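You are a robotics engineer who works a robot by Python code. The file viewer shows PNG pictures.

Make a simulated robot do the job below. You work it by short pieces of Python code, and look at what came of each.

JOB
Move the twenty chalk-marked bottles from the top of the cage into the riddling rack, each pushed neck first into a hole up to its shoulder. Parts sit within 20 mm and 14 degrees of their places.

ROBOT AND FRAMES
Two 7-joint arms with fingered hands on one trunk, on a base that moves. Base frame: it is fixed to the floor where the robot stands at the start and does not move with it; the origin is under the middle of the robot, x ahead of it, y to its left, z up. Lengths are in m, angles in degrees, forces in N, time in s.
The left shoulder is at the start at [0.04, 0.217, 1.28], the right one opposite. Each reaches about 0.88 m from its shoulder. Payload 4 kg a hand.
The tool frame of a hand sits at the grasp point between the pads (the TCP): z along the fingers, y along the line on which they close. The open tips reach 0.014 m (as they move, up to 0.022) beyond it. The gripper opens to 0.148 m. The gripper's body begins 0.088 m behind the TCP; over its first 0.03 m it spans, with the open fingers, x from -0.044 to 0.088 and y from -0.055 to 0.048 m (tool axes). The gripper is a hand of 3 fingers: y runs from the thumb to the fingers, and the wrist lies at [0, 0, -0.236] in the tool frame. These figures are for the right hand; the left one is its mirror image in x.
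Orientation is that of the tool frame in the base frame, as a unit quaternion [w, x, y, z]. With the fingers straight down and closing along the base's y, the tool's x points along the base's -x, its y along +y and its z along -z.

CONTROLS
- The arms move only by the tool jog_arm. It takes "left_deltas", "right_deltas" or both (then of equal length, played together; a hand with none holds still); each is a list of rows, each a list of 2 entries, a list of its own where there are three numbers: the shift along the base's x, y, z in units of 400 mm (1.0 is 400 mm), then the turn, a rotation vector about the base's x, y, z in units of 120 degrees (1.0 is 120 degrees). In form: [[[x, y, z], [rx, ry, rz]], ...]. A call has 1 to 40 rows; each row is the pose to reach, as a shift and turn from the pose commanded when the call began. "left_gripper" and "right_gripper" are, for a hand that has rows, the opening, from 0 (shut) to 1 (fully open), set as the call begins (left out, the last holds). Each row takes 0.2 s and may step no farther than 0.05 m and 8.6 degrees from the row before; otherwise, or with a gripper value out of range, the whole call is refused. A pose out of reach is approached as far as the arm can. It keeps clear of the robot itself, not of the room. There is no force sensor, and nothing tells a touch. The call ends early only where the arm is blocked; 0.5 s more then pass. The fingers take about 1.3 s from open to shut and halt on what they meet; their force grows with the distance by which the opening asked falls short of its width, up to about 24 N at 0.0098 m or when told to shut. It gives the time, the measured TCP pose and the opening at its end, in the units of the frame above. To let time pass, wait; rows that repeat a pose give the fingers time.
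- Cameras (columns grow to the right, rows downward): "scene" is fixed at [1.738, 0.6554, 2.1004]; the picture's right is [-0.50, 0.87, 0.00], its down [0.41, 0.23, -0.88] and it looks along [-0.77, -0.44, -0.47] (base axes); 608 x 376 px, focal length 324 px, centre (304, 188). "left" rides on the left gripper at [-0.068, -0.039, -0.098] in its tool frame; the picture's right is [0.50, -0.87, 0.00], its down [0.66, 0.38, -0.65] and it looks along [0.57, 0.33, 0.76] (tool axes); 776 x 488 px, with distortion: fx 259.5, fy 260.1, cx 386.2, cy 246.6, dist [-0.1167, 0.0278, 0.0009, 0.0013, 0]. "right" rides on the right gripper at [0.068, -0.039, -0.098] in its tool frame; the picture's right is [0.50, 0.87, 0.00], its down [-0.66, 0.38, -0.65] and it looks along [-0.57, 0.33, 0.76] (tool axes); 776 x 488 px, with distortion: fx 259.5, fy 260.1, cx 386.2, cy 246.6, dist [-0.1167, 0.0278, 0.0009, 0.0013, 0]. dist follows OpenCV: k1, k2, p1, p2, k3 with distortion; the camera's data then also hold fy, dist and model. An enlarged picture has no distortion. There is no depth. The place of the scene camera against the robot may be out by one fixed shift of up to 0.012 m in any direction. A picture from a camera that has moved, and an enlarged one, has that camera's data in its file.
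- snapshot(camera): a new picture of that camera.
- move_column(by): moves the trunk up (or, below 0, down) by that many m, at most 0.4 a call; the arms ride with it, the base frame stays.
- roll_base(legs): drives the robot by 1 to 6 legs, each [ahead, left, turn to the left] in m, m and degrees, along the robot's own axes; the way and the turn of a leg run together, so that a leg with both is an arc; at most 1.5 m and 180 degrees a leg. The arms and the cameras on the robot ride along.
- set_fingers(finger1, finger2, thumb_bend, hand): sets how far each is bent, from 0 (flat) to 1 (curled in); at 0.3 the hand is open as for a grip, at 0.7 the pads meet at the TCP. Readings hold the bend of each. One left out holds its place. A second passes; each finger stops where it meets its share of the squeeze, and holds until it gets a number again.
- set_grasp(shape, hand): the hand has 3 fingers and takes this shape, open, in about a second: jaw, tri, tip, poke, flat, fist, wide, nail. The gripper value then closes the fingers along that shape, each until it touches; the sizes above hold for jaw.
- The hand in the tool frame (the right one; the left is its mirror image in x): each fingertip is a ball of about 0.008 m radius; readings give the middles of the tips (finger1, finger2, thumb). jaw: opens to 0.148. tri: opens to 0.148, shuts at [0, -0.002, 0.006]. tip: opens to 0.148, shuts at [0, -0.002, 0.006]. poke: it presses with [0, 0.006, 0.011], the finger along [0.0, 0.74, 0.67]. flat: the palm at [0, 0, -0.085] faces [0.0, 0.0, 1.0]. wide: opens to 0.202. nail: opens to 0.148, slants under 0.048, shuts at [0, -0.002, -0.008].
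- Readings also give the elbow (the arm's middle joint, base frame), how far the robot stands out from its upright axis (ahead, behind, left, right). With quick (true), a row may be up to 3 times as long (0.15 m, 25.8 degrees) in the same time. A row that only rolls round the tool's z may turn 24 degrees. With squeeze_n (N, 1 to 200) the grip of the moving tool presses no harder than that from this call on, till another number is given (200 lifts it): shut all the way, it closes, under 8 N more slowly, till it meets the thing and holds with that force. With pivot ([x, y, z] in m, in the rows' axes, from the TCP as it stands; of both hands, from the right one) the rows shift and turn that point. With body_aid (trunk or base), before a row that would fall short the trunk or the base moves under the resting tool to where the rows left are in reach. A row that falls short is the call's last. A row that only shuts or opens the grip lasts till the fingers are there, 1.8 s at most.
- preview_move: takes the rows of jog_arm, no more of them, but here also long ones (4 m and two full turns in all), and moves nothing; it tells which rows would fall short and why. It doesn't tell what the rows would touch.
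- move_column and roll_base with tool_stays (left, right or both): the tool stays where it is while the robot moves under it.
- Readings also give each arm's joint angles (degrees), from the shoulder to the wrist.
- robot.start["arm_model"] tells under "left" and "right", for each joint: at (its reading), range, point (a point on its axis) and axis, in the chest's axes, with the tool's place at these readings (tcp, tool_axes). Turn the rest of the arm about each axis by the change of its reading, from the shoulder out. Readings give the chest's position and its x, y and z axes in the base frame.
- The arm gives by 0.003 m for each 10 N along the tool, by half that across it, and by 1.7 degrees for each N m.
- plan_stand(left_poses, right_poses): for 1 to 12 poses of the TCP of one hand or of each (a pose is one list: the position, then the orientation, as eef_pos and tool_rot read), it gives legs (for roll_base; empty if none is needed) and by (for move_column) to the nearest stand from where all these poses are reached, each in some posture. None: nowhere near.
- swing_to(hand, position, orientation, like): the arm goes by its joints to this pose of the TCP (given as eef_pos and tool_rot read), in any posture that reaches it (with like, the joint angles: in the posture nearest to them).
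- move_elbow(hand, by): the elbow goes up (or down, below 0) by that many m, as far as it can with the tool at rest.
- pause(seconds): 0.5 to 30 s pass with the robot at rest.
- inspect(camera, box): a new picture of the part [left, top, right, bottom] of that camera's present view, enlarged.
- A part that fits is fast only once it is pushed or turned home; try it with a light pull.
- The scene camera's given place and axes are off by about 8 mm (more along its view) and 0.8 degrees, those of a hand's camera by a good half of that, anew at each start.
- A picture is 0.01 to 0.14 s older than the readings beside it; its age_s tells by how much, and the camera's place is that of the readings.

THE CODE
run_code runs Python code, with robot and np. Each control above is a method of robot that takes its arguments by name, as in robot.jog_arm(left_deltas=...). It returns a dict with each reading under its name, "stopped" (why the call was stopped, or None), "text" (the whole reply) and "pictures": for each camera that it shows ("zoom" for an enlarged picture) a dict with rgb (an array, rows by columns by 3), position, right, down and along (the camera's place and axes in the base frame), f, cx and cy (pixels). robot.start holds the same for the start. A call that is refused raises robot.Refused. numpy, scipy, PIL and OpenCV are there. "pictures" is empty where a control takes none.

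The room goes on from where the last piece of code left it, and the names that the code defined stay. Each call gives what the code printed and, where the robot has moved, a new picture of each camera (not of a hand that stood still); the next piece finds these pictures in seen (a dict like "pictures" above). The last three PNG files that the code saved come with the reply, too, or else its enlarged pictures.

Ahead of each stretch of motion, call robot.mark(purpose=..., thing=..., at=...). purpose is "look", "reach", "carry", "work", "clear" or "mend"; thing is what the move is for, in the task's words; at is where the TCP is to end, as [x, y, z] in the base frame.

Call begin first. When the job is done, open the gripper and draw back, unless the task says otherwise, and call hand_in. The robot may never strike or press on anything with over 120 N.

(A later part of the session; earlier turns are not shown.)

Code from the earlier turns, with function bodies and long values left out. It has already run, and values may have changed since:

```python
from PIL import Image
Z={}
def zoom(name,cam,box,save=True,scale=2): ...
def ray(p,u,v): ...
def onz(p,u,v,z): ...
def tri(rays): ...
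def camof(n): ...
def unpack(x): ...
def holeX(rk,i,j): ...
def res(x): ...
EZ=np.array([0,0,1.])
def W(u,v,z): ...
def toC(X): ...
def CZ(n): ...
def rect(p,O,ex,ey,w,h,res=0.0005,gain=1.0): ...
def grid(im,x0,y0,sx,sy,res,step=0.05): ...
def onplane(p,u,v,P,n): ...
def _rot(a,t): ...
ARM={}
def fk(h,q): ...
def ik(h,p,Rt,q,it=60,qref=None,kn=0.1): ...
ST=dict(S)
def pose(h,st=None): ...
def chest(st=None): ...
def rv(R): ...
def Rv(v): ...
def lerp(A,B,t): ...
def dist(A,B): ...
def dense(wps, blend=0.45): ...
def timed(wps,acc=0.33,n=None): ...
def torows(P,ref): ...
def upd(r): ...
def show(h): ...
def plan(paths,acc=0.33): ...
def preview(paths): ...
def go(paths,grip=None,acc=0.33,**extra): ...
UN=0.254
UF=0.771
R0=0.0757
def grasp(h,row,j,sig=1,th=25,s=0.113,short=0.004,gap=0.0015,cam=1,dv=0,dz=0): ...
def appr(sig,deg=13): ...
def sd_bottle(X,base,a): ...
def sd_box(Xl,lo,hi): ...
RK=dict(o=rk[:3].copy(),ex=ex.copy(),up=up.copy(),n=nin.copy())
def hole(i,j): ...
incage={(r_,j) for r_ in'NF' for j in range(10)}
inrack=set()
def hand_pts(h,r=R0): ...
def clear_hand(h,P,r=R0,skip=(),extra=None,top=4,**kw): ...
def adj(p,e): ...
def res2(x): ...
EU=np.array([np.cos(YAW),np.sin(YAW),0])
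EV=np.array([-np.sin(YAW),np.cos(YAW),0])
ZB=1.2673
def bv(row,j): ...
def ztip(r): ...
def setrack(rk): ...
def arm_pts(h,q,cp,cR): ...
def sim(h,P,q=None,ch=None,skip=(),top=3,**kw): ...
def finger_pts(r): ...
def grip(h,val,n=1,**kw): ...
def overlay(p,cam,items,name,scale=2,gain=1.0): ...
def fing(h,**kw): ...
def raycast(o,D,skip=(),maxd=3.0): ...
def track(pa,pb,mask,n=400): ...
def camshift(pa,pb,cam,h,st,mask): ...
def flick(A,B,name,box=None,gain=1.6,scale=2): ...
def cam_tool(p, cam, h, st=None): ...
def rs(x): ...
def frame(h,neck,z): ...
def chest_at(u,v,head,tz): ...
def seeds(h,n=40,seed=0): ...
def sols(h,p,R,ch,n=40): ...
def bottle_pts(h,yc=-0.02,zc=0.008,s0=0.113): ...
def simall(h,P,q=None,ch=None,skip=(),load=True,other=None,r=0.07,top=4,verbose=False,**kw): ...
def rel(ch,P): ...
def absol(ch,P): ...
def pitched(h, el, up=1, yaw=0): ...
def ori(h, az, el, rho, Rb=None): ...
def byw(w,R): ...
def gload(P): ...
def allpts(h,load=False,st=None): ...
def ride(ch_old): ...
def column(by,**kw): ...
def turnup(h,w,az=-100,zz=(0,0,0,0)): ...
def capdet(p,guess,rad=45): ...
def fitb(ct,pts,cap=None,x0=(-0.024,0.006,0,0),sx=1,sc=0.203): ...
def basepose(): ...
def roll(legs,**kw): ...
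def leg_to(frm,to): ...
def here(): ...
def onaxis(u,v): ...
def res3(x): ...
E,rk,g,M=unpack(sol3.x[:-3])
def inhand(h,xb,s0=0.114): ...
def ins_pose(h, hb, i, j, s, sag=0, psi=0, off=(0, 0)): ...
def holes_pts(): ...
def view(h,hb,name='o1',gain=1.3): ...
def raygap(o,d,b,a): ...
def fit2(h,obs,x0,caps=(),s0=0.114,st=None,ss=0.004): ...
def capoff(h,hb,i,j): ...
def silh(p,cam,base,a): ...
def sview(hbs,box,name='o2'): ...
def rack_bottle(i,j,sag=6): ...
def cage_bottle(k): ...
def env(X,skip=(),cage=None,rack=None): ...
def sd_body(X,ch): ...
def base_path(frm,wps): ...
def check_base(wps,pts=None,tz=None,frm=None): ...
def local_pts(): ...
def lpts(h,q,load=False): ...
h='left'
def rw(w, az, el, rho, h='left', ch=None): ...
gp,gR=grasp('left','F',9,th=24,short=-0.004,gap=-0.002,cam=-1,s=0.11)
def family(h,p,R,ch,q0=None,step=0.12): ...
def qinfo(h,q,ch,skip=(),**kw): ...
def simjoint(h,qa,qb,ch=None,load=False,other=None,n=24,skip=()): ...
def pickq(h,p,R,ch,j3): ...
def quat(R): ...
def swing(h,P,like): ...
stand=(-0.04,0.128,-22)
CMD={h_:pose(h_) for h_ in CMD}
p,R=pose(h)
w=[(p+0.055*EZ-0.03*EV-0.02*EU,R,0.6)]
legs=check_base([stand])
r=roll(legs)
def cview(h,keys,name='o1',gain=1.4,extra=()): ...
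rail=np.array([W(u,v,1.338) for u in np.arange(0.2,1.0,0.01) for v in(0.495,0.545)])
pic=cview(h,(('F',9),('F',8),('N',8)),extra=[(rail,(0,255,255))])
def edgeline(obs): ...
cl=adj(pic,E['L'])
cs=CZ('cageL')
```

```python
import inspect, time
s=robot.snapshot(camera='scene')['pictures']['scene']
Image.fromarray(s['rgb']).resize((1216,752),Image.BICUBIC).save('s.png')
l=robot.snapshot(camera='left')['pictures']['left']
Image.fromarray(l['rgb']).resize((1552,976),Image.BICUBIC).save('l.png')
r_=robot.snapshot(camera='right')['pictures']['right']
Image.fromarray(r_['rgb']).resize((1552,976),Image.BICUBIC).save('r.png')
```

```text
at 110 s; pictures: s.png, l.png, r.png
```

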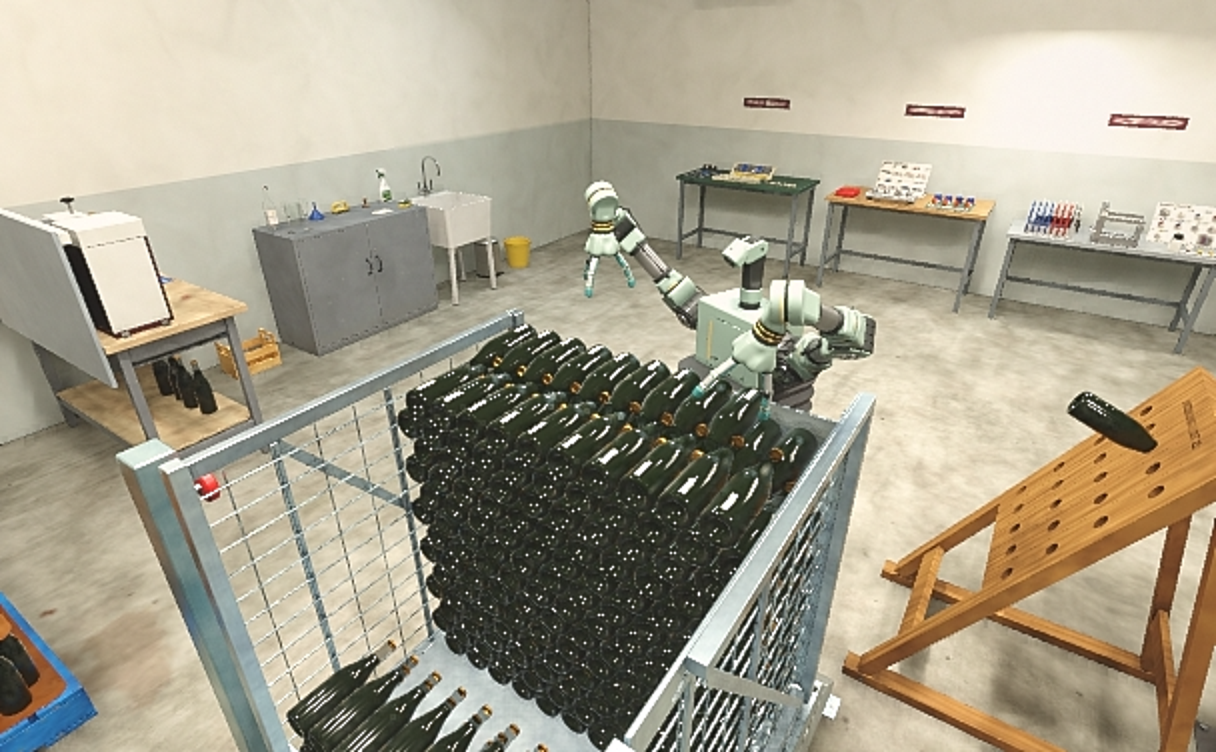

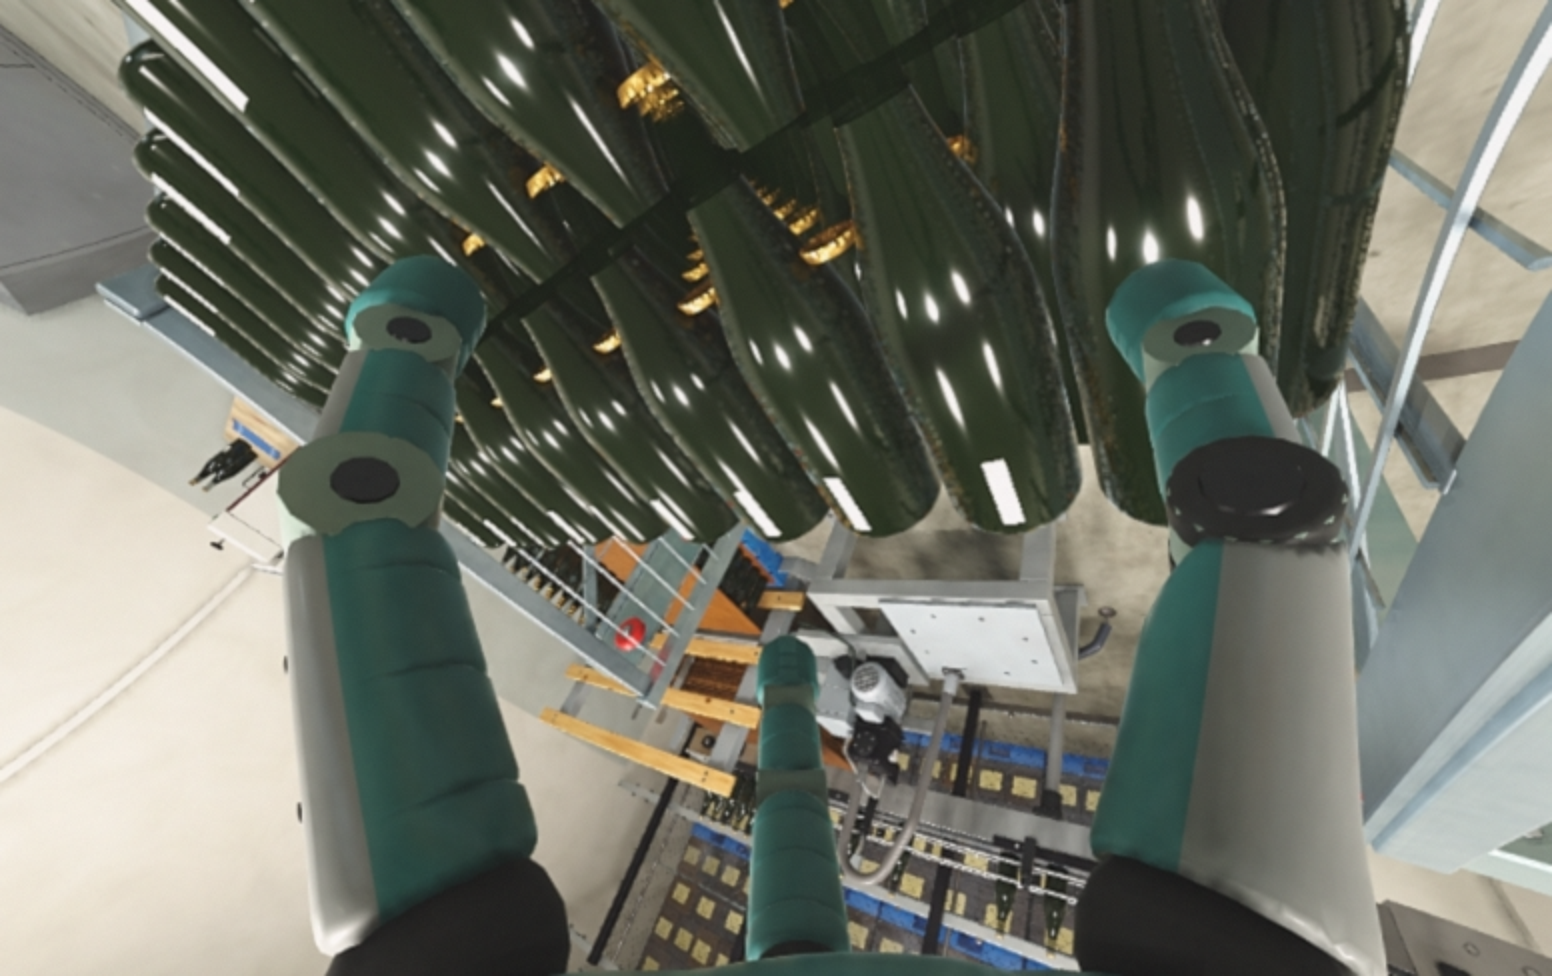

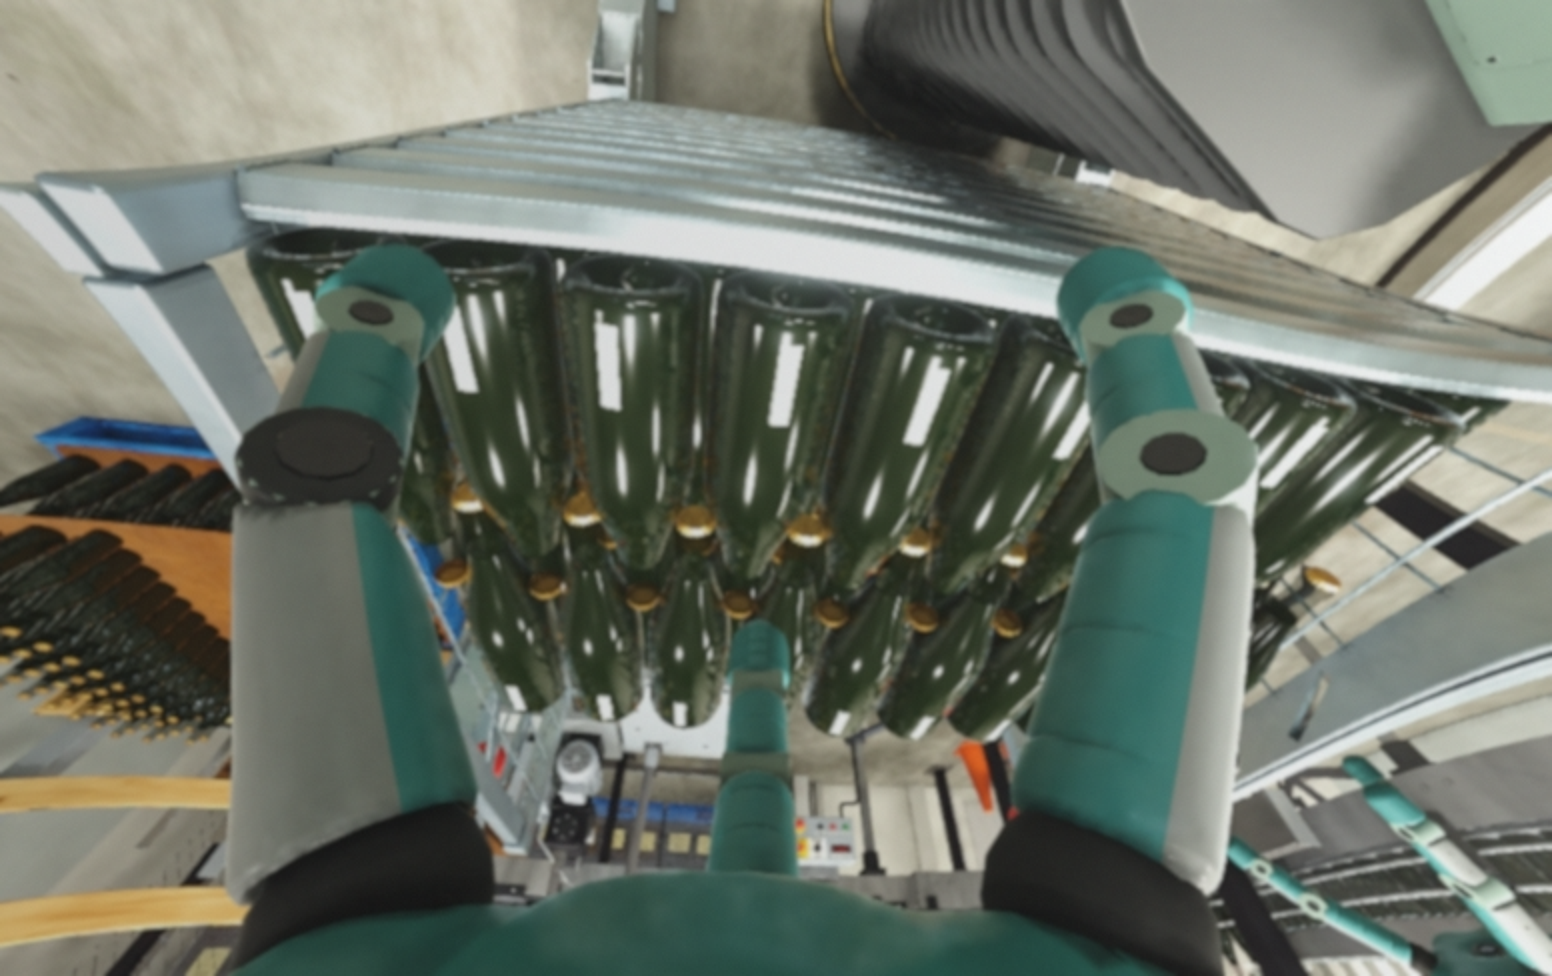

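```python
zoom('Rr2','right',[0,70,170,260]);zoom('sRr','scene',[215,140,285,195]);zoom('sLr','scene',[385,185,455,245])
print(E)
```

```text
Rr2 {'position': array([ 0.1309, -0.2529,  1.5845]), 'right': array([-0.0632,  0.998 , -0.0017]), 'down': array([0.7541, 0.0489, 0.6549]), 'along': array([ 0.6538,  0.0401, -0.7557]), 'f': 583.3, 'cx': 1014.1, 'cy': 454.2, 'age_s': 0.018} (487, 776, 3)
sRr {'position': array([1.738 , 0.6554, 2.1004]), 'right': array([-0.4956,  0.8685,  0.    ]), 'down': array([ 0.4051,  0.2311, -0.8846]), 'along': array([-0.7683, -0.4384, -0.4664]), 'f': 2211.7, 'cx': 673.2, 'cy': 328.1, 'age_s': 0.085} (376, 608, 3)
sLr {'position': array([1.738 , 0.6554, 2.1004]), 'right': array([-0.4956,  0.8685,  0.    ]), 'down': array([ 0.4051,  0.2311, -0.8846]), 'along': array([-0.7683, -0.4384, -0.4664]), 'f': 2027.4, 'cx': -422.9, 'cy': 18.8, 'age_s': 0.085} (376, 608, 3)
{'S': array([-0.0007, -0.0002,  0.0064,  0.0096, -0.0055, -0.0028]), 'L': array([-0.0062, -0.0029,  0.007 , -0.002 , -0.0018, -0.0045]), 'R': array([ 0.0074, -0.0003,  0.0028, -0.001 ,  0.0057, -0.002 ])}
at 110 s; pictures: Rr2.png, sRr.png, sLr.png
```

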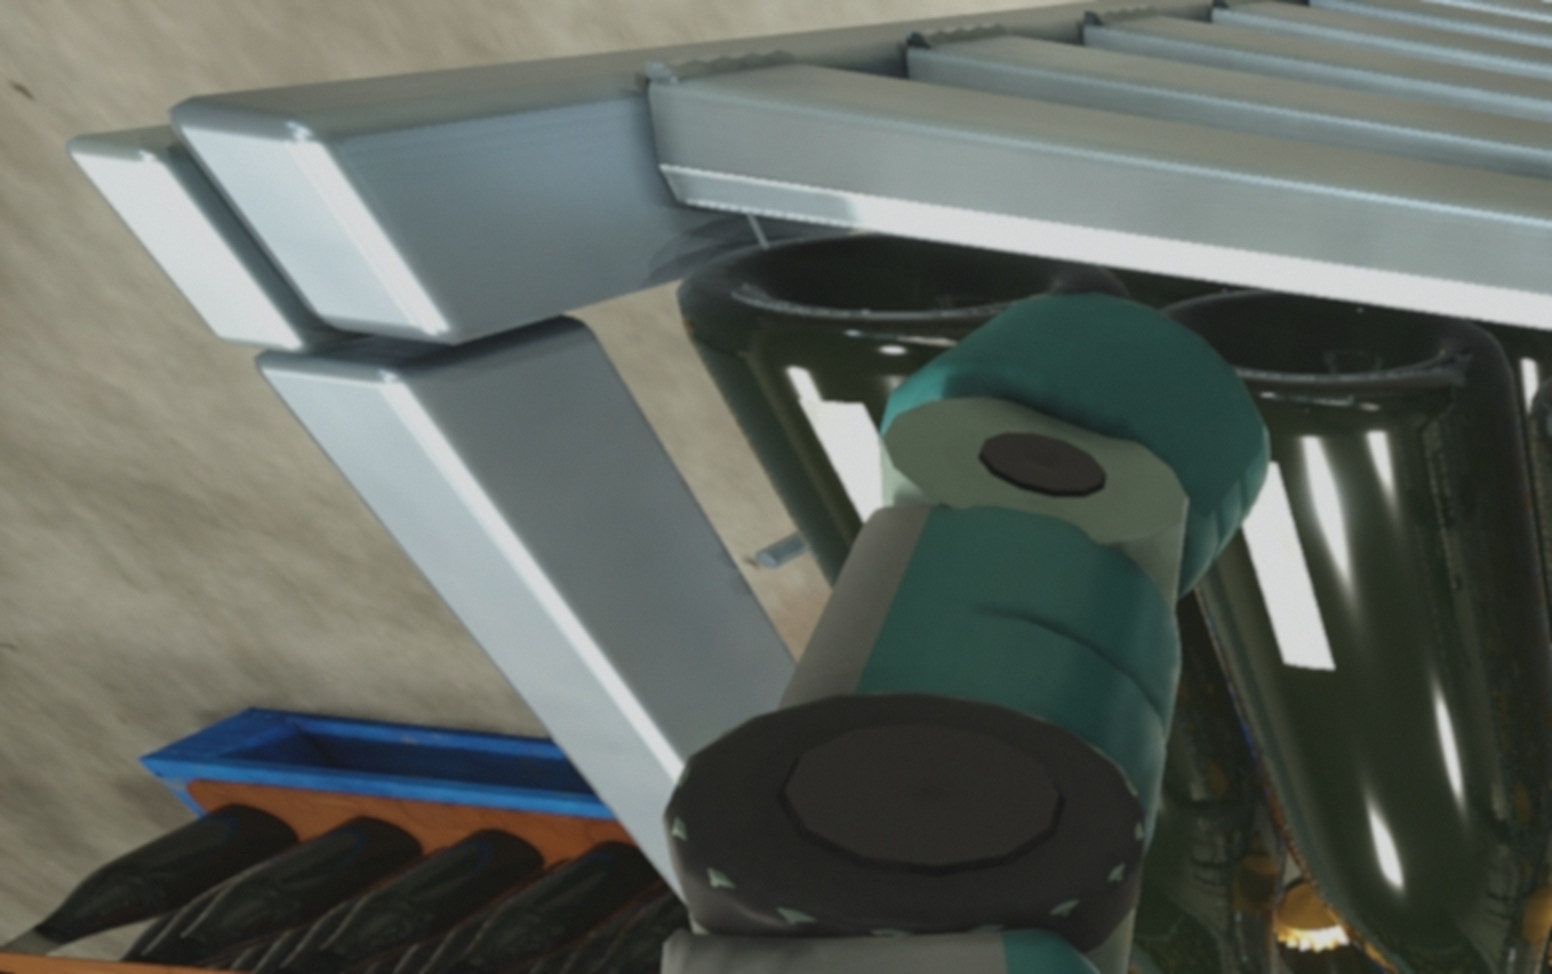

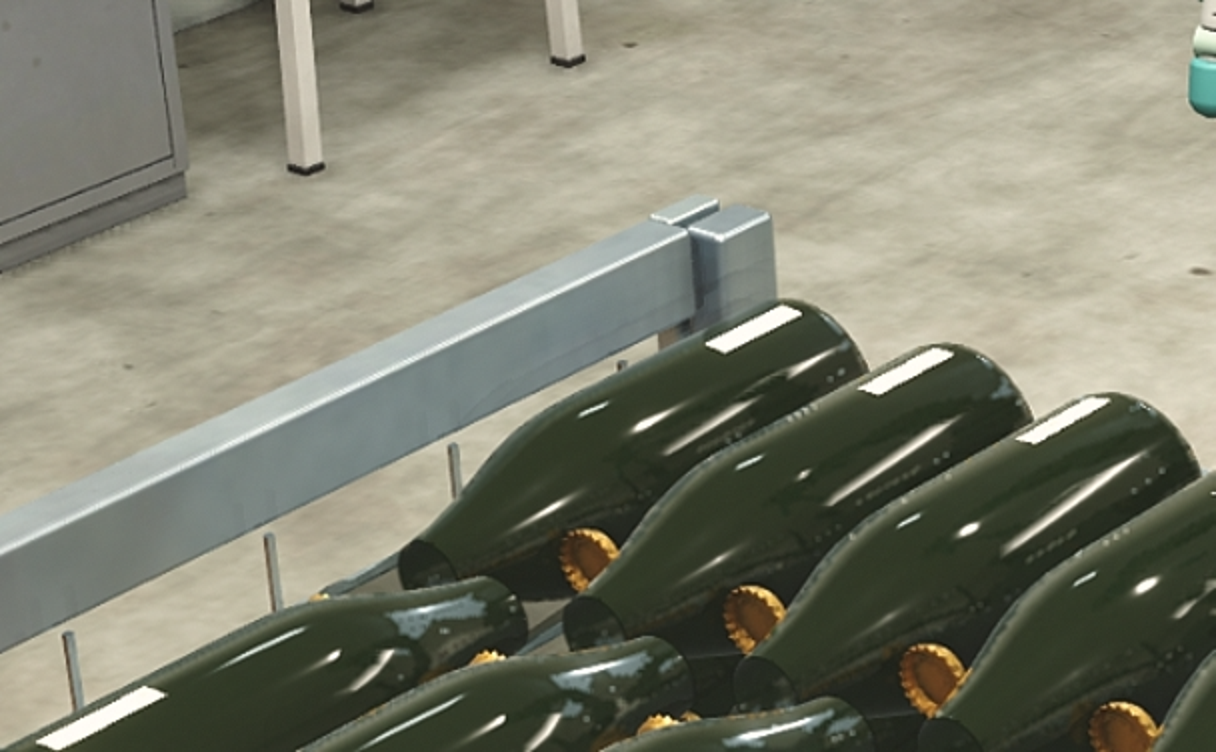

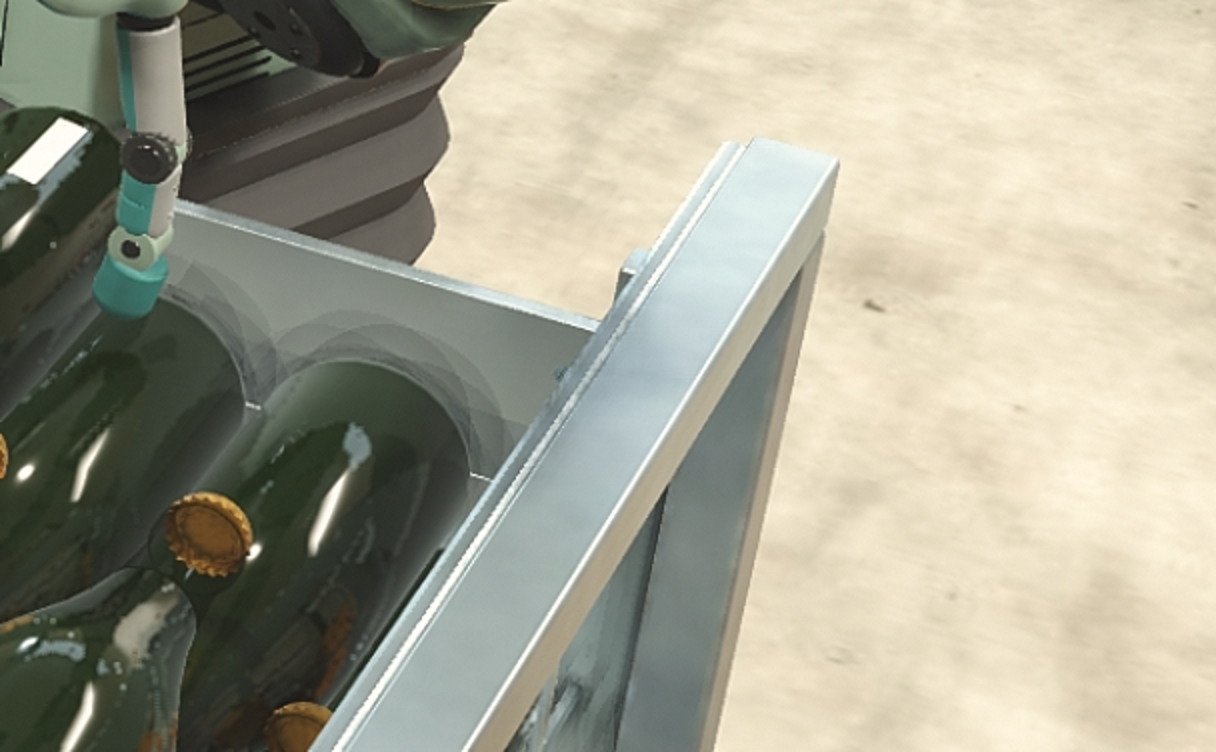

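```python
a,b=CZ('Rr2'),CZ('sRr')
for n,p1,p2 in [('rail top in',(410,372),(688,230)),('rail low in',(582,322),(695,315)),('post in far',(452,340),(716,240)),('post in near',(325,140),(770,214)),('outer post',(72,148),(700,197)),('rail top out',(260,360),(650,219))]:
    r_=tri([ray(a,p1[0]/2,p1[1]/2),ray(b,p2[0]/2,p2[1]/2)]);print(n,r_ if not isinstance(r_,tuple) else (np.round(toC(r_[0]),4),r_[1]), np.round(toC(r_),4) if not isinstance(r_,tuple) else '')
c=CZ('sLr')
for z in(1.335,1.345,1.355,1.365,1.375):
    print(z,[np.round(toC(onz(c,u/2,v/2,z))[:2],3).tolist() for u,v in[(722,144),(745,148),(753,138),(838,160),(308,752),(465,752)]])
print(list(Z.keys()))
```

```text
rail top in (array([ 0.2663, -0.5542,  1.3318]), [np.float64(0.0021281641938106976), np.float64(0.002128164193811149)]) 
rail low in (array([ 0.2668, -0.5547,  1.2911]), [np.float64(2.6712505430311456e-05), np.float64(2.671250543063097e-05)]) 
post in far (array([ 0.2595, -0.5441,  1.3279]), [np.float64(0.0009729061830179849), np.float64(0.0009729061830178559)]) 
post in near (array([ 0.2244, -0.5408,  1.3295]), [np.float64(0.0015518447660087427), np.float64(0.0015518447660087717)]) 
outer post (array([ 0.2303, -0.5802,  1.3329]), [np.float64(0.00019355861789979476), np.float64(0.00019355861789976494)]) 
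rail top out (array([ 0.2665, -0.5784,  1.3332]), [np.float64(0.0007855240218904002), np.float64(0.0007855240218905333)]) 
1.335 [[0.19, 0.5], [0.188, 0.508], [0.178, 0.509], [0.178, 0.541], [0.656, 0.501], [0.629, 0.54]]
1.345 [[0.21, 0.504], [0.208, 0.512], [0.198, 0.512], [0.198, 0.544], [0.669, 0.504], [0.643, 0.543]]
1.355 [[0.229, 0.507], [0.228, 0.515], [0.218, 0.516], [0.218, 0.547], [0.683, 0.508], [0.657, 0.546]]
1.365 [[0.249, 0.511], [0.247, 0.519], [0.238, 0.519], [0.237, 0.55], [0.696, 0.511], [0.671, 0.549]]
1.375 [[0.269, 0.514], [0.267, 0.522], [0.257, 0.522], [0.257, 0.553], [0.71, 0.515], [0.684, 0.552]]
['rackA', 'botA', 'botB', 'R0', 'L0', 'R1', 'botC', 'handR', 'handL', 'rackfeet', 'Lrack', 'Rfar', 'Lnear', 'botD', 'botE', 'cageL', 'foot', 'cageR', 'Rright', 'body', 'L1', 'handL2', 'handL3', 'handL4', 'Lg0', 'Lg1', 'handL5', 'Lg2', 'handL6', 'Lg3', 'Lc1', 'carry1', 'Lc1z', 'Lc2', 'Rfloor', 'robot1', 'side1', 'Rrack', 'side2', 'sv', 'Lrail', 'Rrail', 'Rr2', 'sRr', 'sLr']
at 110 s; pictures: none, as the robot has not moved
```

```python
def env(X,skip=(),cage=None,rack=None):
    cage=incage if cage is None else cage; rack=inrack if rack is None else rack
    C=toC(X);D={}
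    if C[:,0].max()>0.0:
        for k in cage:
            if k not in skip: D[k[0]+str(k[1])]=sd_bottle(X,*cage_bottle(k))
        if 'low' not in skip:
            D['lowN']=np.min([sd_bottle(X,W(UN,bv('F',j),ZB-0.0744),EU) for j in range(10)],0)
            D['lowF']=np.min([sd_bottle(X,W(UF,bv('N',j),ZB-0.0744),-EU) for j in range(11)],0)
    D['gate']=sd_box(C,[0.215,-0.56,0.3],[0.25,0.51,1.262]);D['stack']=sd_box(C,[0.24,-0.56,0.3],[0.78,0.51,1.19])
    D['railL']=sd_box(C,[0.21,0.502,0],[1.4,0.552,1.364]);D['railR']=np.minimum(sd_box(C,[0.222,-0.58,0],[1.4,-0.552,1.335]),sd_box(C,[0.222,-0.58,0],[0.262,-0.541,1.335]))
    Xr=(X-RK['o'])@np.stack([RK['ex'],RK['up'],RK['n']],1)
    if 'board' not in skip: D['board']=np.minimum(sd_box(Xr,[-0.33,-0.1,0],[0.33,0.8,0.05]),sd_box(np.column_stack([np.abs(Xr[:,0]),Xr[:,1:]]),[0.26,-0.72,0],[0.33,0,0.07]))
    for (i,j) in rack:
        if (i,j) not in skip: D['r%d%d'%(i,j)]=sd_bottle(X,*rack_bottle(i,j))
    return D
h='left'
print(toC(gp),R0,np.degrees(ARM[h]['lim']))
for th in(24,21,18):
    gp_,gR_=grasp('left','F',9,th=th,short=-0.004,gap=-0.002,cam=-1,s=0.11)
    P=timed([(*pose(h),1),(gp_+0.07*EZ,gR_,0.6),(gp_,gR_,0.2)])
    q=simall(h,P,load=False,r=R0,top=6,skip=(('F',9),))
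    H=hand_pts(h);X=toC(gp_+H[:,:3]@gR_.T);k=np.argsort(-(X[:,1]+H[:,3]))[:5];print([(i,np.round(X[i],3).tolist(),H[i,3]) for i in k])
for q in family(h,gp,gR,chest(),np.radians(ST['left_joint angles'])): print(qinfo(h,q,chest()))
```

```text
[0.661  0.3888 1.2747] 0.0757 [[ -66.  170.]
 [ -23.  147.]
 [-147.  147.]
 [   2.  144.]
 [-164.  164.]
 [-164.  164.]
 [-172.  172.]]
{'deg': [119, 51, -124, 37, -87, 118, 58], 'err': 0.0001, 'margin': (16.1, 3, 6), 'dq': 9, 'n': 14, 'elb': [0.39, 0.48, 1.44], 'clear': [('hand-lowF', (-0.006, 13, 20)), ('hand-F8', (-0.003, 13, 0)), ('arm-railL', (0.01, 13, 5)), ('hand-railL', (0.014, 13, 34)), ('hand-stack', (0.04, 13, 20)), ('arm-gate', (0.055, 13, 1))]}
[(np.int64(33), [0.661, 0.486, 1.494], np.float64(0.062)), (np.int64(32), [0.661, 0.472, 1.462], np.float64(0.045)), (np.int64(31), [0.661, 0.458, 1.43], np.float64(0.036)), (np.int64(34), [0.587, 0.471, 1.354], np.float64(0.017)), (np.int64(30), [0.661, 0.446, 1.403], np.float64(0.04))]
{'deg': [120, 51, -124, 39, -89, 117, 59], 'err': 0.0001, 'margin': (15.7, 3, 6), 'dq': 9, 'n': 14, 'elb': [0.39, 0.47, 1.44], 'clear': [('hand-F8', (-0.005, 13, 0)), ('hand-lowF', (-0.002, 13, 20)), ('arm-railL', (0.015, 13, 5)), ('hand-railL', (0.018, 12, 34)), ('hand-stack', (0.043, 13, 20)), ('arm-gate', (0.055, 13, 1))]}
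[(np.int64(33), [0.661, 0.474, 1.498], np.float64(0.062)), (np.int64(32), [0.661, 0.462, 1.465], np.float64(0.045)), (np.int64(31), [0.661, 0.449, 1.433], np.float64(0.036)), (np.int64(34), [0.587, 0.467, 1.358], np.float64(0.017)), (np.int64(25), [0.661, 0.47, 1.297], np.float64(0.012))]
{'deg': [121, 50, -125, 40, -91, 117, 61], 'err': 0.0001, 'margin': (15.2, 3, 6), 'dq': 8, 'n': 14, 'elb': [0.39, 0.47, 1.45], 'clear': [('hand-F8', (-0.006, 13, 0)), ('hand-lowF', (0.001, 13, 20)), ('arm-railL', (0.019, 13, 5)), ('hand-railL', (0.022, 8, 25)), ('hand-stack', (0.046, 13, 20)), ('arm-gate', (0.056, 13, 1))]}
[(np.int64(33), [0.661, 0.462, 1.502], np.float64(0.062)), (np.int64(32), [0.661, 0.451, 1.468], np.float64(0.045)), (np.int64(25), [0.661, 0.468, 1.3], np.float64(0.012)), (np.int64(34), [0.587, 0.462, 1.361], np.float64(0.017)), (np.int64(31), [0.661, 0.441, 1.435], np.float64(0.036))]
([125, 48, -143, 37, -69, 112, 56], [0.38, 0.47, 1.46], 'railL', 0.03, 4)
([123, 49, -138, 37, -74, 114, 57], [0.38, 0.47, 1.45], 'railL', 0.025, 9)
([122, 50, -133, 37, -78, 115, 57], [0.38, 0.47, 1.45], 'railL', 0.02, 14)
([121, 51, -129, 37, -83, 116, 58], [0.39, 0.48, 1.44], 'railL', 0.015, 18)
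([120, 51, -124, 37, -87, 118, 58], [0.39, 0.48, 1.44], 'railL', 0.01, 23)
([118, 52, -119, 37, -91, 120, 58], [0.39, 0.48, 1.44], 'railL', 0.005, 28)
([117, 52, -114, 37, -96, 121, 58], [0.39, 0.48, 1.43], 'railL', 0.0, 33)
([115, 53, -109, 37, -100, 123, 57], [0.39, 0.48, 1.43], 'railL', -0.004, 35)
([113, 53, -105, 37, -104, 125, 57], [0.39, 0.48, 1.42], 'railL', -0.008, 35)
([112, 53, -100, 37, -109, 127, 56], [0.39, 0.48, 1.42], 'railL', -0.012, 35)
([110, 53, -95, 37, -113, 128, 56], [0.39, 0.48, 1.41], 'railL', -0.016, 35)
([109, 53, -91, 37, -118, 130, 55], [0.39, 0.48, 1.41], 'railL', -0.02, 34)
([107, 53, -86, 37, -122, 132, 54], [0.39, 0.48, 1.41], 'railL', -0.023, 32)
([105, 53, -82, 37, -126, 135, 53], [0.4, 0.48, 1.4], 'railL', -0.026, 29)
([104, 53, -77, 37, -131, 137, 52], [0.4, 0.48, 1.4], 'railL', -0.029, 27)
([102, 53, -73, 37, -135, 139, 50], [0.4, 0.48, 1.39], 'railL', -0.031, 25)
([101, 53, -69, 37, -140, 141, 49], [0.4, 0.48, 1.39], 'railL', -0.033, 23)
([100, 52, -65, 37, -144, 143, 47], [0.4, 0.47, 1.39], 'railL', -0.034, 20)
([99, 52, -61, 37, -149, 146, 45], [0.4, 0.47, 1.38], 'railL', -0.034, 15)
([97, 52, -57, 37, -154, 148, 43], [0.4, 0.47, 1.38], 'railL', -0.034, 10)
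([96, 51, -54, 37, -159, 151, 41], [0.41, 0.47, 1.38], 'railL', -0.034, 5)
([95, 51, -50, 37, -163, 153, 39], [0.41, 0.47, 1.38], 'railL', -0.033, 1)
at 110 s; pictures: none, as the robot has not moved
```

```python
pic=cview('left',[('F',9),('F',8),('F',7),('N',8)],name='o1')
zoom('Lf9','left',[330,0,620,300],save=False)
overlay(Z['Lf9'],'L',[(silh(Z['Lf9'],'L',*cage_bottle(k)),(255,0,0)) for k in [('F',9),('F',8),('F',7)]],'o2',gain=1.6)
```

```text
Lf9 {'position': array([0.5166, 0.3621, 1.5299]), 'right': array([ 0.5524,  0.7543, -0.3547]), 'down': array([ 0.6534, -0.1276,  0.7462]), 'along': array([ 0.5176, -0.644 , -0.5634]), 'f': 373.4, 'cx': 242.3, 'cy': 403.7, 'age_s': 0.042} (487, 776, 3)
at 110 s; pictures: o1.png, o2.png
```

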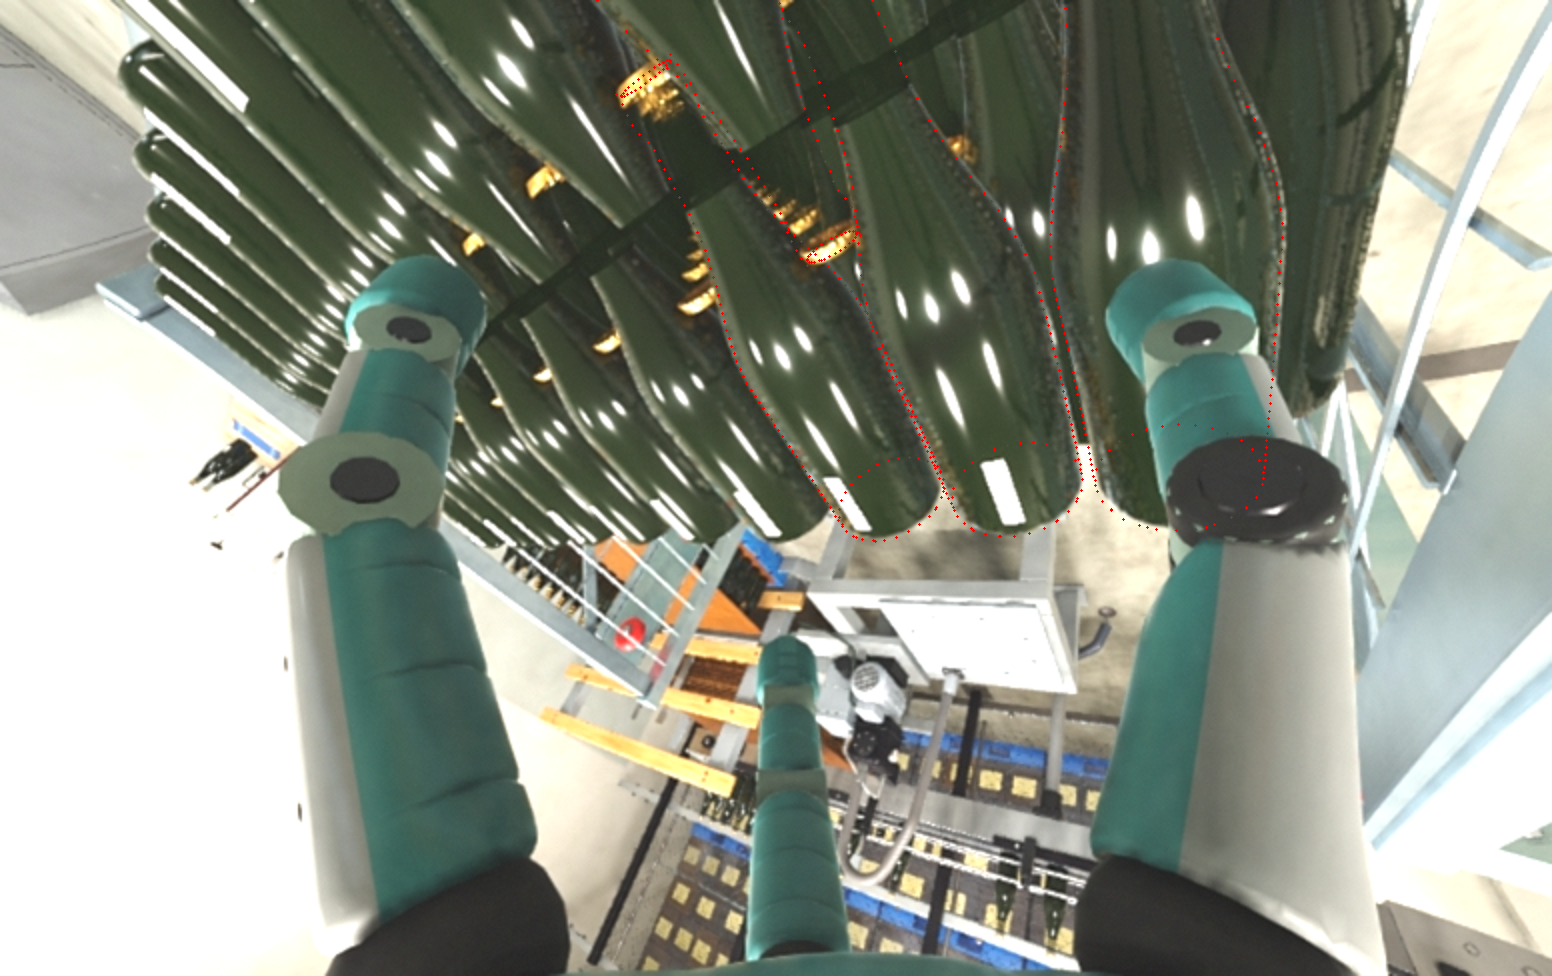

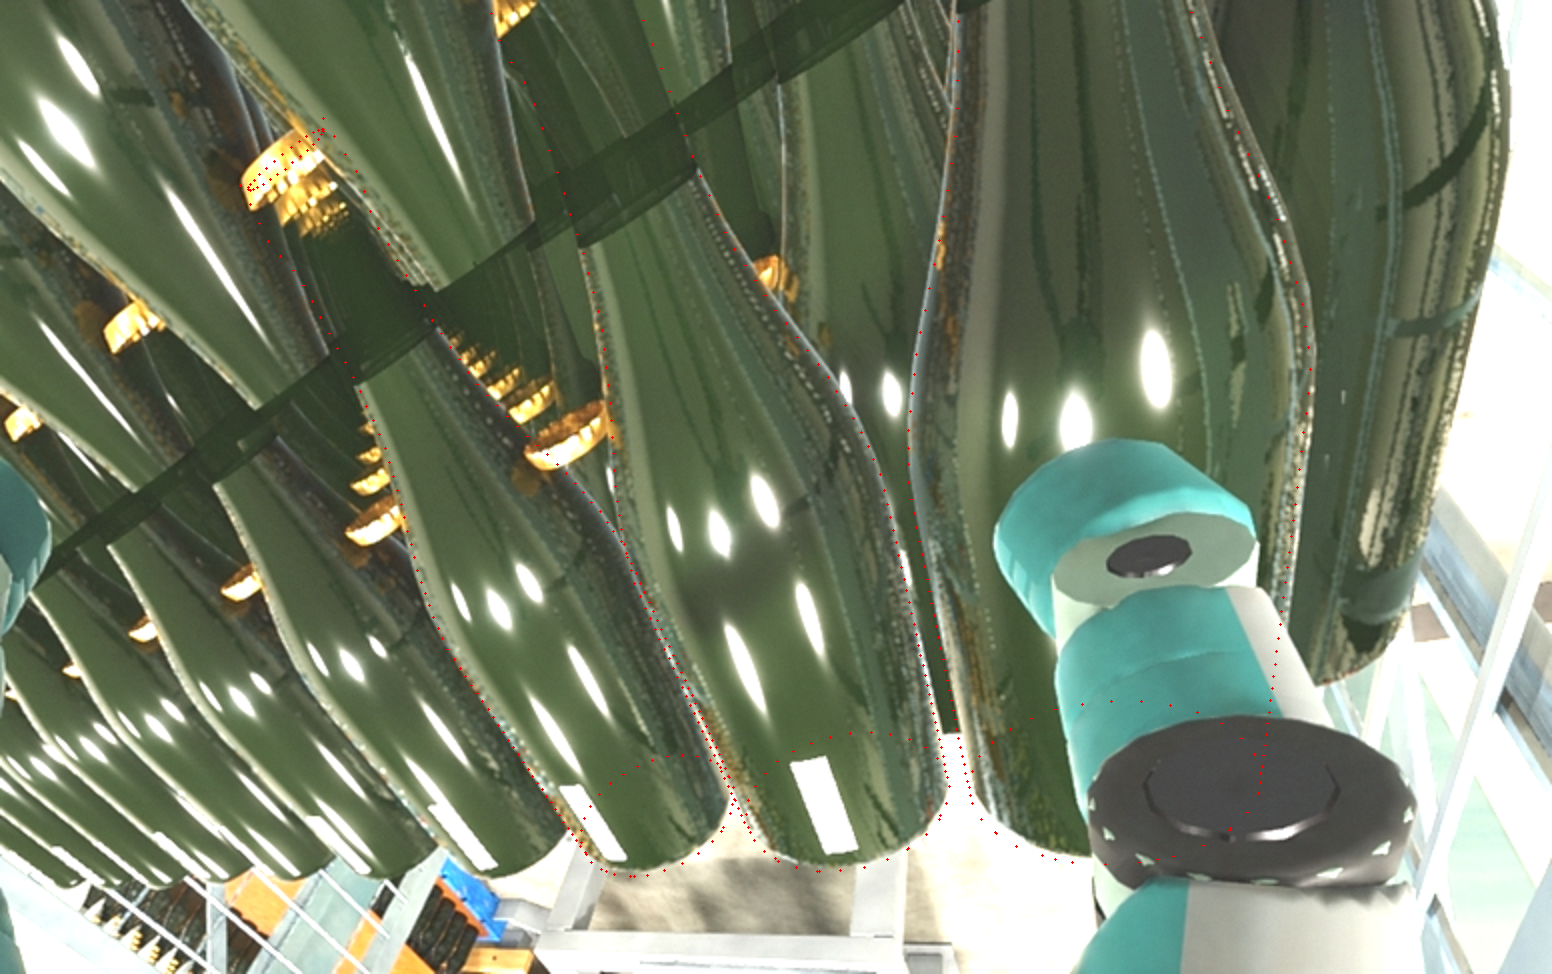

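```python
gp,gR=grasp('left','F',9,th=23,short=-0.004,gap=-0.002,cam=-1,s=0.107)
F_=family(h,*pose(h),chest(),np.radians(ST['left_joint angles']))
for q in F_[:7]:
    print(qinfo(h,q,chest()),np.round(arm_pts(h,q,*chest())[5,2],4))
    P=timed([(*pose(h),1),(gp+0.07*EZ+0.004*EV,gR,0.7,0.04),(gp+0.02*EZ,gR,0.3,0.01),(gp,gR,0.1)])
    simall(h,P,q=q,load=False,r=R0,top=3,skip=(('F',9),('F',8),'low'))
print(ST['left_elbow'])
```

```text
([151, 44, -144, 55, -76, 125, 71], [0.31, 0.48, 1.56], 'gate', 0.083, 3) 1.5625
{'deg': [102, 34, -147, 2, -98, 164, -3], 'err': 0.1257, 'margin': (0.0, 3, 5), 'dq': 21, 'n': 14, 'elb': [0.44, 0.37, 1.37], 'clear': [('hand-railL', (0.015, 11, 34)), ('arm-N8', (0.024, 13, 2)), ('arm-railL', (0.03, 13, 9))]}
([150, 45, -139, 55, -81, 127, 72], [0.31, 0.48, 1.56], 'gate', 0.082, 8) 1.5559
{'deg': [102, 34, -147, 2, -98, 164, -3], 'err': 0.1257, 'margin': (0.0, 4, 8), 'dq': 21, 'n': 14, 'elb': [0.44, 0.37, 1.37], 'clear': [('hand-railL', (0.015, 11, 34)), ('arm-N8', (0.024, 13, 2)), ('arm-railL', (0.03, 13, 9))]}
([148, 46, -135, 55, -85, 129, 72], [0.32, 0.48, 1.55], 'gate', 0.08, 12) 1.5494
{'deg': [102, 34, -147, 2, -98, 164, -3], 'err': 0.1257, 'margin': (0.0, 4, 8), 'dq': 21, 'n': 14, 'elb': [0.44, 0.37, 1.37], 'clear': [('hand-railL', (0.015, 11, 34)), ('arm-N8', (0.024, 13, 2)), ('arm-railL', (0.03, 13, 9))]}
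([147, 47, -130, 55, -89, 131, 73], [0.32, 0.49, 1.54], 'railL', 0.077, 17) 1.5431
{'deg': [102, 34, -147, 2, -98, 164, -3], 'err': 0.1257, 'margin': (0.0, 4, 8), 'dq': 21, 'n': 14, 'elb': [0.44, 0.37, 1.37], 'clear': [('hand-railL', (0.015, 11, 34)), ('arm-N8', (0.024, 13, 2)), ('arm-railL', (0.03, 13, 9))]}
([145, 48, -126, 55, -93, 134, 73], [0.33, 0.49, 1.54], 'railL', 0.074, 21) 1.5369
{'deg': [102, 34, -147, 2, -98, 164, -3], 'err': 0.1257, 'margin': (0.0, 4, 8), 'dq': 21, 'n': 14, 'elb': [0.44, 0.37, 1.37], 'clear': [('hand-railL', (0.015, 11, 34)), ('arm-N8', (0.024, 13, 2)), ('arm-railL', (0.03, 13, 9))]}
([143, 49, -121, 55, -97, 136, 72], [0.33, 0.49, 1.53], 'railL', 0.071, 26) 1.5309
{'deg': [102, 34, -147, 2, -98, 164, -3], 'err': 0.1257, 'margin': (0.0, 4, 8), 'dq': 21, 'n': 14, 'elb': [0.44, 0.37, 1.37], 'clear': [('hand-railL', (0.015, 11, 34)), ('arm-N8', (0.024, 13, 2)), ('arm-railL', (0.03, 13, 9))]}
([141, 50, -117, 55, -102, 138, 72], [0.33, 0.49, 1.53], 'railL', 0.068, 26) 1.5252
{'deg': [102, 34, -147, 2, -98, 164, -3], 'err': 0.1257, 'margin': (0.0, 4, 8), 'dq': 21, 'n': 14, 'elb': [0.44, 0.37, 1.37], 'clear': [('hand-railL', (0.015, 11, 34)), ('arm-N8', (0.024, 13, 2)), ('arm-railL', (0.03, 13, 9))]}
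[0.3572, 0.4684, 1.5389]
at 110 s; pictures: none, as the robot has not moved
```

```python
SL=EZ-0.4*EU
gp,gR=grasp('left','F',9,th=23,short=-0.004,gap=-0.002,cam=-1,s=0.11)
app=[(gp+0.075*SL+0.004*EV,gR,0.7,0.04),(gp+0.02*SL,gR,0.3,0.01),(gp,gR,0.1)]
for q in F_[1:5]:
    print(qinfo(h,q,chest()))
    qg=simall(h,timed([(*pose(h),1)]+app),q=q,load=False,r=R0,top=4,skip=(('F',9),('F',8),'low'))
def bpose(h,base,a,hb,z):
    # tool pose that gives a held bottle (hb in the tool frame) this base point and axis, with the tool z as near z as can be
    b,at=hb;zt=np.array([0,0,1.])-at*at[2];zt/=np.linalg.norm(zt);z=np.array(z,float);z=z-a*(z@a);z/=np.linalg.norm(z)
    R=np.stack([a,np.cross(z,a),z],1)@np.stack([at,np.cross(zt,at),zt],1).T
    return base-R@b,R
def held(h,P,k):
    b,a=cage_bottle(k);return (b-P[0])@P[1],a@P[1]
hb9=held(h,(gp,gR),('F',9));print(hb9)
TOPB=W(UF-0.045,bv('N',8),ZB+0.0744)
sp=bpose(h,TOPB,-EU,hb9,-EZ)
def tiltz(th): return -np.cos(np.radians(th))*EZ-np.sin(np.radians(th))*EV
lift=[(gp+0.05*SL,gR,0.4,0.02),(*bpose(h,W(UF-0.04,0.385,ZB+0.1),-EU,hb9,tiltz(14)),0.6,0.03),(sp[0]+0.03*EZ,sp[1],0.6,0.02),(*sp,0.2)]
qg=simall(h,timed([(*pose(h),1)]+app),q=F_[2],load=False,r=R0,top=4,skip=(('F',9),('F',8),'low'))
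qs=simall(h,timed([(gp,gR,1)]+lift),q=qg,load=False,r=R0,top=5,skip=(('F',9),'low'),verbose=True)
```

```text
([150, 45, -139, 55, -81, 127, 72], [0.31, 0.48, 1.56], 'gate', 0.082, 8)
{'deg': [123, 49, -137, 38, -76, 114, 58], 'err': 0.0001, 'margin': (5.8, 3, 4), 'dq': 4, 'n': 14, 'elb': [0.38, 0.47, 1.45], 'clear': [('hand-railL', (0.015, 10, 34)), ('arm-railL', (0.025, 13, 5)), ('hand-stack', (0.041, 13, 20)), ('arm-gate', (0.057, 13, 1))]}
([148, 46, -135, 55, -85, 129, 72], [0.32, 0.48, 1.55], 'gate', 0.08, 12)
{'deg': [122, 50, -133, 38, -80, 115, 58], 'err': 0.0001, 'margin': (10.2, 3, 4), 'dq': 4, 'n': 14, 'elb': [0.38, 0.47, 1.45], 'clear': [('hand-railL', (0.015, 10, 34)), ('arm-railL', (0.021, 13, 5)), ('hand-stack', (0.041, 13, 20)), ('arm-gate', (0.056, 13, 1))]}
([147, 47, -130, 55, -89, 131, 73], [0.32, 0.49, 1.54], 'railL', 0.077, 17)
{'deg': [121, 51, -128, 38, -84, 116, 58], 'err': 0.0001, 'margin': (14.6, 3, 4), 'dq': 4, 'n': 14, 'elb': [0.39, 0.48, 1.45], 'clear': [('hand-railL', (0.015, 10, 34)), ('arm-railL', (0.016, 13, 5)), ('hand-stack', (0.041, 13, 20)), ('arm-gate', (0.056, 13, 1))]}
([145, 48, -126, 55, -93, 134, 73], [0.33, 0.49, 1.54], 'railL', 0.074, 21)
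{'deg': [120, 51, -124, 38, -88, 118, 58], 'err': 0.0001, 'margin': (19.0, 3, 4), 'dq': 4, 'n': 14, 'elb': [0.39, 0.48, 1.44], 'clear': [('arm-railL', (0.011, 13, 5)), ('hand-railL', (0.015, 10, 34)), ('hand-stack', (0.041, 13, 20)), ('arm-gate', (0.055, 13, 1))]}
(array([ 0.11  , -0.0137,  0.002 ]), array([-1.,  0., -0.]))
{'deg': [122, 50, -133, 38, -80, 115, 58], 'err': 0.0001, 'margin': (10.2, 3, 4), 'dq': 4, 'n': 14, 'elb': [0.38, 0.47, 1.45], 'clear': [('hand-railL', (0.015, 10, 34)), ('arm-railL', (0.021, 13, 5)), ('hand-stack', (0.041, 13, 20)), ('arm-gate', (0.056, 13, 1))]}
0 [ 124.   50. -133.   39.  -80.  116.   58.] 0.0
1 [ 126.   50. -134.   40.  -81.  118.   58.] 0.0
2 [ 129.   50. -135.   41.  -83.  120.   58.] 0.0
3 [ 132.   49. -137.   43.  -85.  122.   60.] 0.0
4 [ 136.   46. -139.   45.  -88.  124.   61.] 0.0001
5 [ 137.   43. -139.   48.  -89.  124.   65.] 0.0001
6 [ 137.   40. -138.   50.  -89.  123.   70.] 0.0
7 [ 136.   37. -138.   51.  -90.  122.   73.] 0.0
8 [ 135.   33. -138.   51.  -90.  122.   76.] 0.0
9 [ 134.   30. -138.   50.  -90.  122.   78.] 0.0
10 [ 133.   30. -137.   53.  -90.  120.   81.] 0.0
11 [ 133.   31. -136.   55.  -90.  119.   83.] 0.0
12 [ 133.   32. -136.   56.  -90.  117.   85.] 0.0
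{'deg': [133, 32, -136, 56, -90, 117, 85], 'err': 0.0001, 'margin': (7.8, 3, 5), 'dq': 5, 'n': 13, 'elb': [0.38, 0.38, 1.53], 'clear': [('hand-F8', (0.0, 0, 0)), ('hand-railL', (0.015, 0, 34)), ('hand-F7', (0.019, 12, 0)), ('arm-railL', (0.025, 0, 5)), ('hand-stack', (0.05, 0, 20))]}
at 110 s; pictures: none, as the robot has not moved
```

```python
robot.mark(purpose='reach',thing='chalk-marked bottle 2',at=list(map(float,gp)))
r=upd(robot.move_elbow(hand='left',by=0.015));show(h)
qg=simall(h,timed([(*pose(h),1)]+app),load=False,r=R0,top=4,skip=(('F',9),('F',8),'low'))
if -142<np.degrees(qg[2])<-128:
    r=go({h:app},grip={h:0.913});print(ST[h+'_fingertips'],ST[h+'_bend'])
    p,R=pose(h);print('tips C',np.round(toC(p+np.array(ST[h+'_fingertips'])@R.T),4))
```

```text
left C [0.5625 0.3192 1.4552] err(tool) mm [3.2 0.3 0.2] deg [-0.13 -0.05  0.14] w 0.1479 q [148.8, 46.5, -135.0, 55.5, -85.2, 129.8, 72.0] elb [0.3165 0.4837 1.5529] t 111.1
{'deg': [123, 51, -133, 40, -80, 114, 59], 'err': 0.0001, 'margin': (10.4, 3, 4), 'dq': 4, 'n': 14, 'elb': [0.38, 0.48, 1.45], 'clear': [('hand-railL', (0.015, 10, 34)), ('arm-railL', (0.02, 13, 5)), ('hand-stack', (0.041, 13, 20)), ('arm-gate', (0.056, 13, 1))]}
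left C [0.6589 0.3916 1.2787] err(tool) mm [ 1.2 -0.6 -4.7] deg [-0.2   0.81 -0.17] w 0.1343 q [121.4, 53.5, -122.0, 41.9, -89.9, 116.9, 61.3] elb [0.377  0.4884 1.4434] t 114.4
[[-0.0649, 0.0375, 0.0063], [0.0653, 0.0354, 0.0064], [0.0004, -0.0756, 0.0058]] [0.34, 0.34, 0.34]
tips C [[0.5943 0.3539 1.2868]
 [0.7245 0.3572 1.2874]
 [0.659  0.4588 1.2437]]
at 114 s; pictures: scene, left
```

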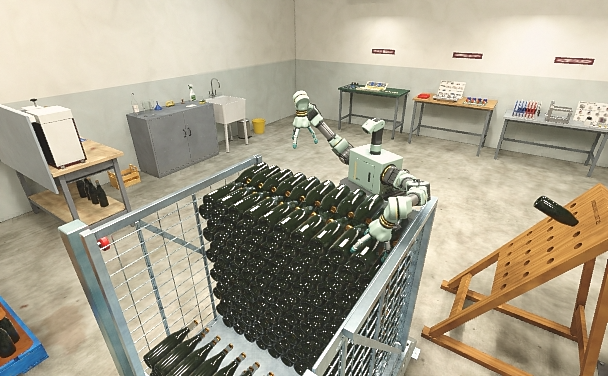

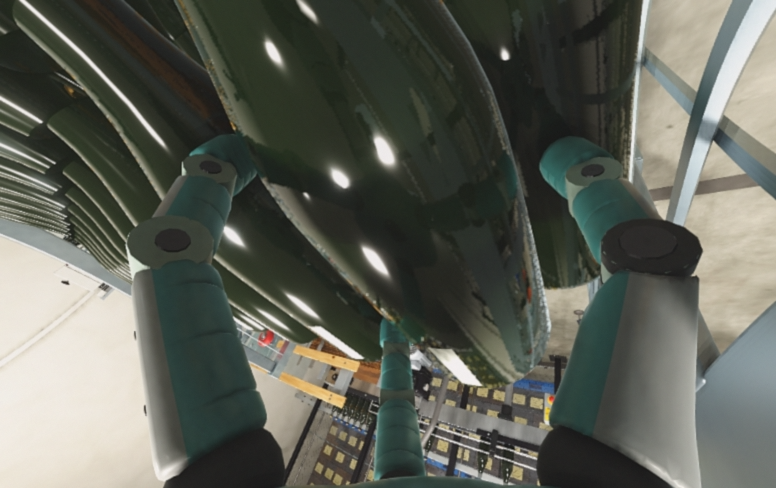

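```python
r=grip(h,0.0)
p,R=pose(h);print('tips C',np.round(toC(p+np.array(ST[h+'_fingertips'])@R.T),4))
zoom('sv','scene',[330,180,450,280])
```

```text
left C [0.6595 0.3901 1.277 ] err(tool) mm [ 1.7  0.  -2.6] deg [-0.3   0.58  0.95] w 0.1043 q [121.4, 53.6, -121.8, 42.3, -89.8, 116.7, 60.6] elb [0.3802 0.4916 1.4427] t 116.7
  tips [[-0.0521, 0.0309, 0.0064], [0.0484, 0.0309, 0.0056], [-0.0002, -0.0645, 0.0063]] [0.42, 0.43, 0.41]
tips C [[0.6071 0.3596 1.2825]
 [0.7075 0.3591 1.2848]
 [0.6603 0.4469 1.2458]]
sv {'position': array([1.738 , 0.6554, 2.1004]), 'right': array([-0.4956,  0.8685,  0.    ]), 'down': array([ 0.4051,  0.2311, -0.8846]), 'along': array([-0.7683, -0.4384, -0.4664]), 'f': 1216.4, 'cx': -19.4, 'cy': 30.1, 'age_s': 0.036} (376, 608, 3)
at 117 s; pictures: scene, left, sv.png
```

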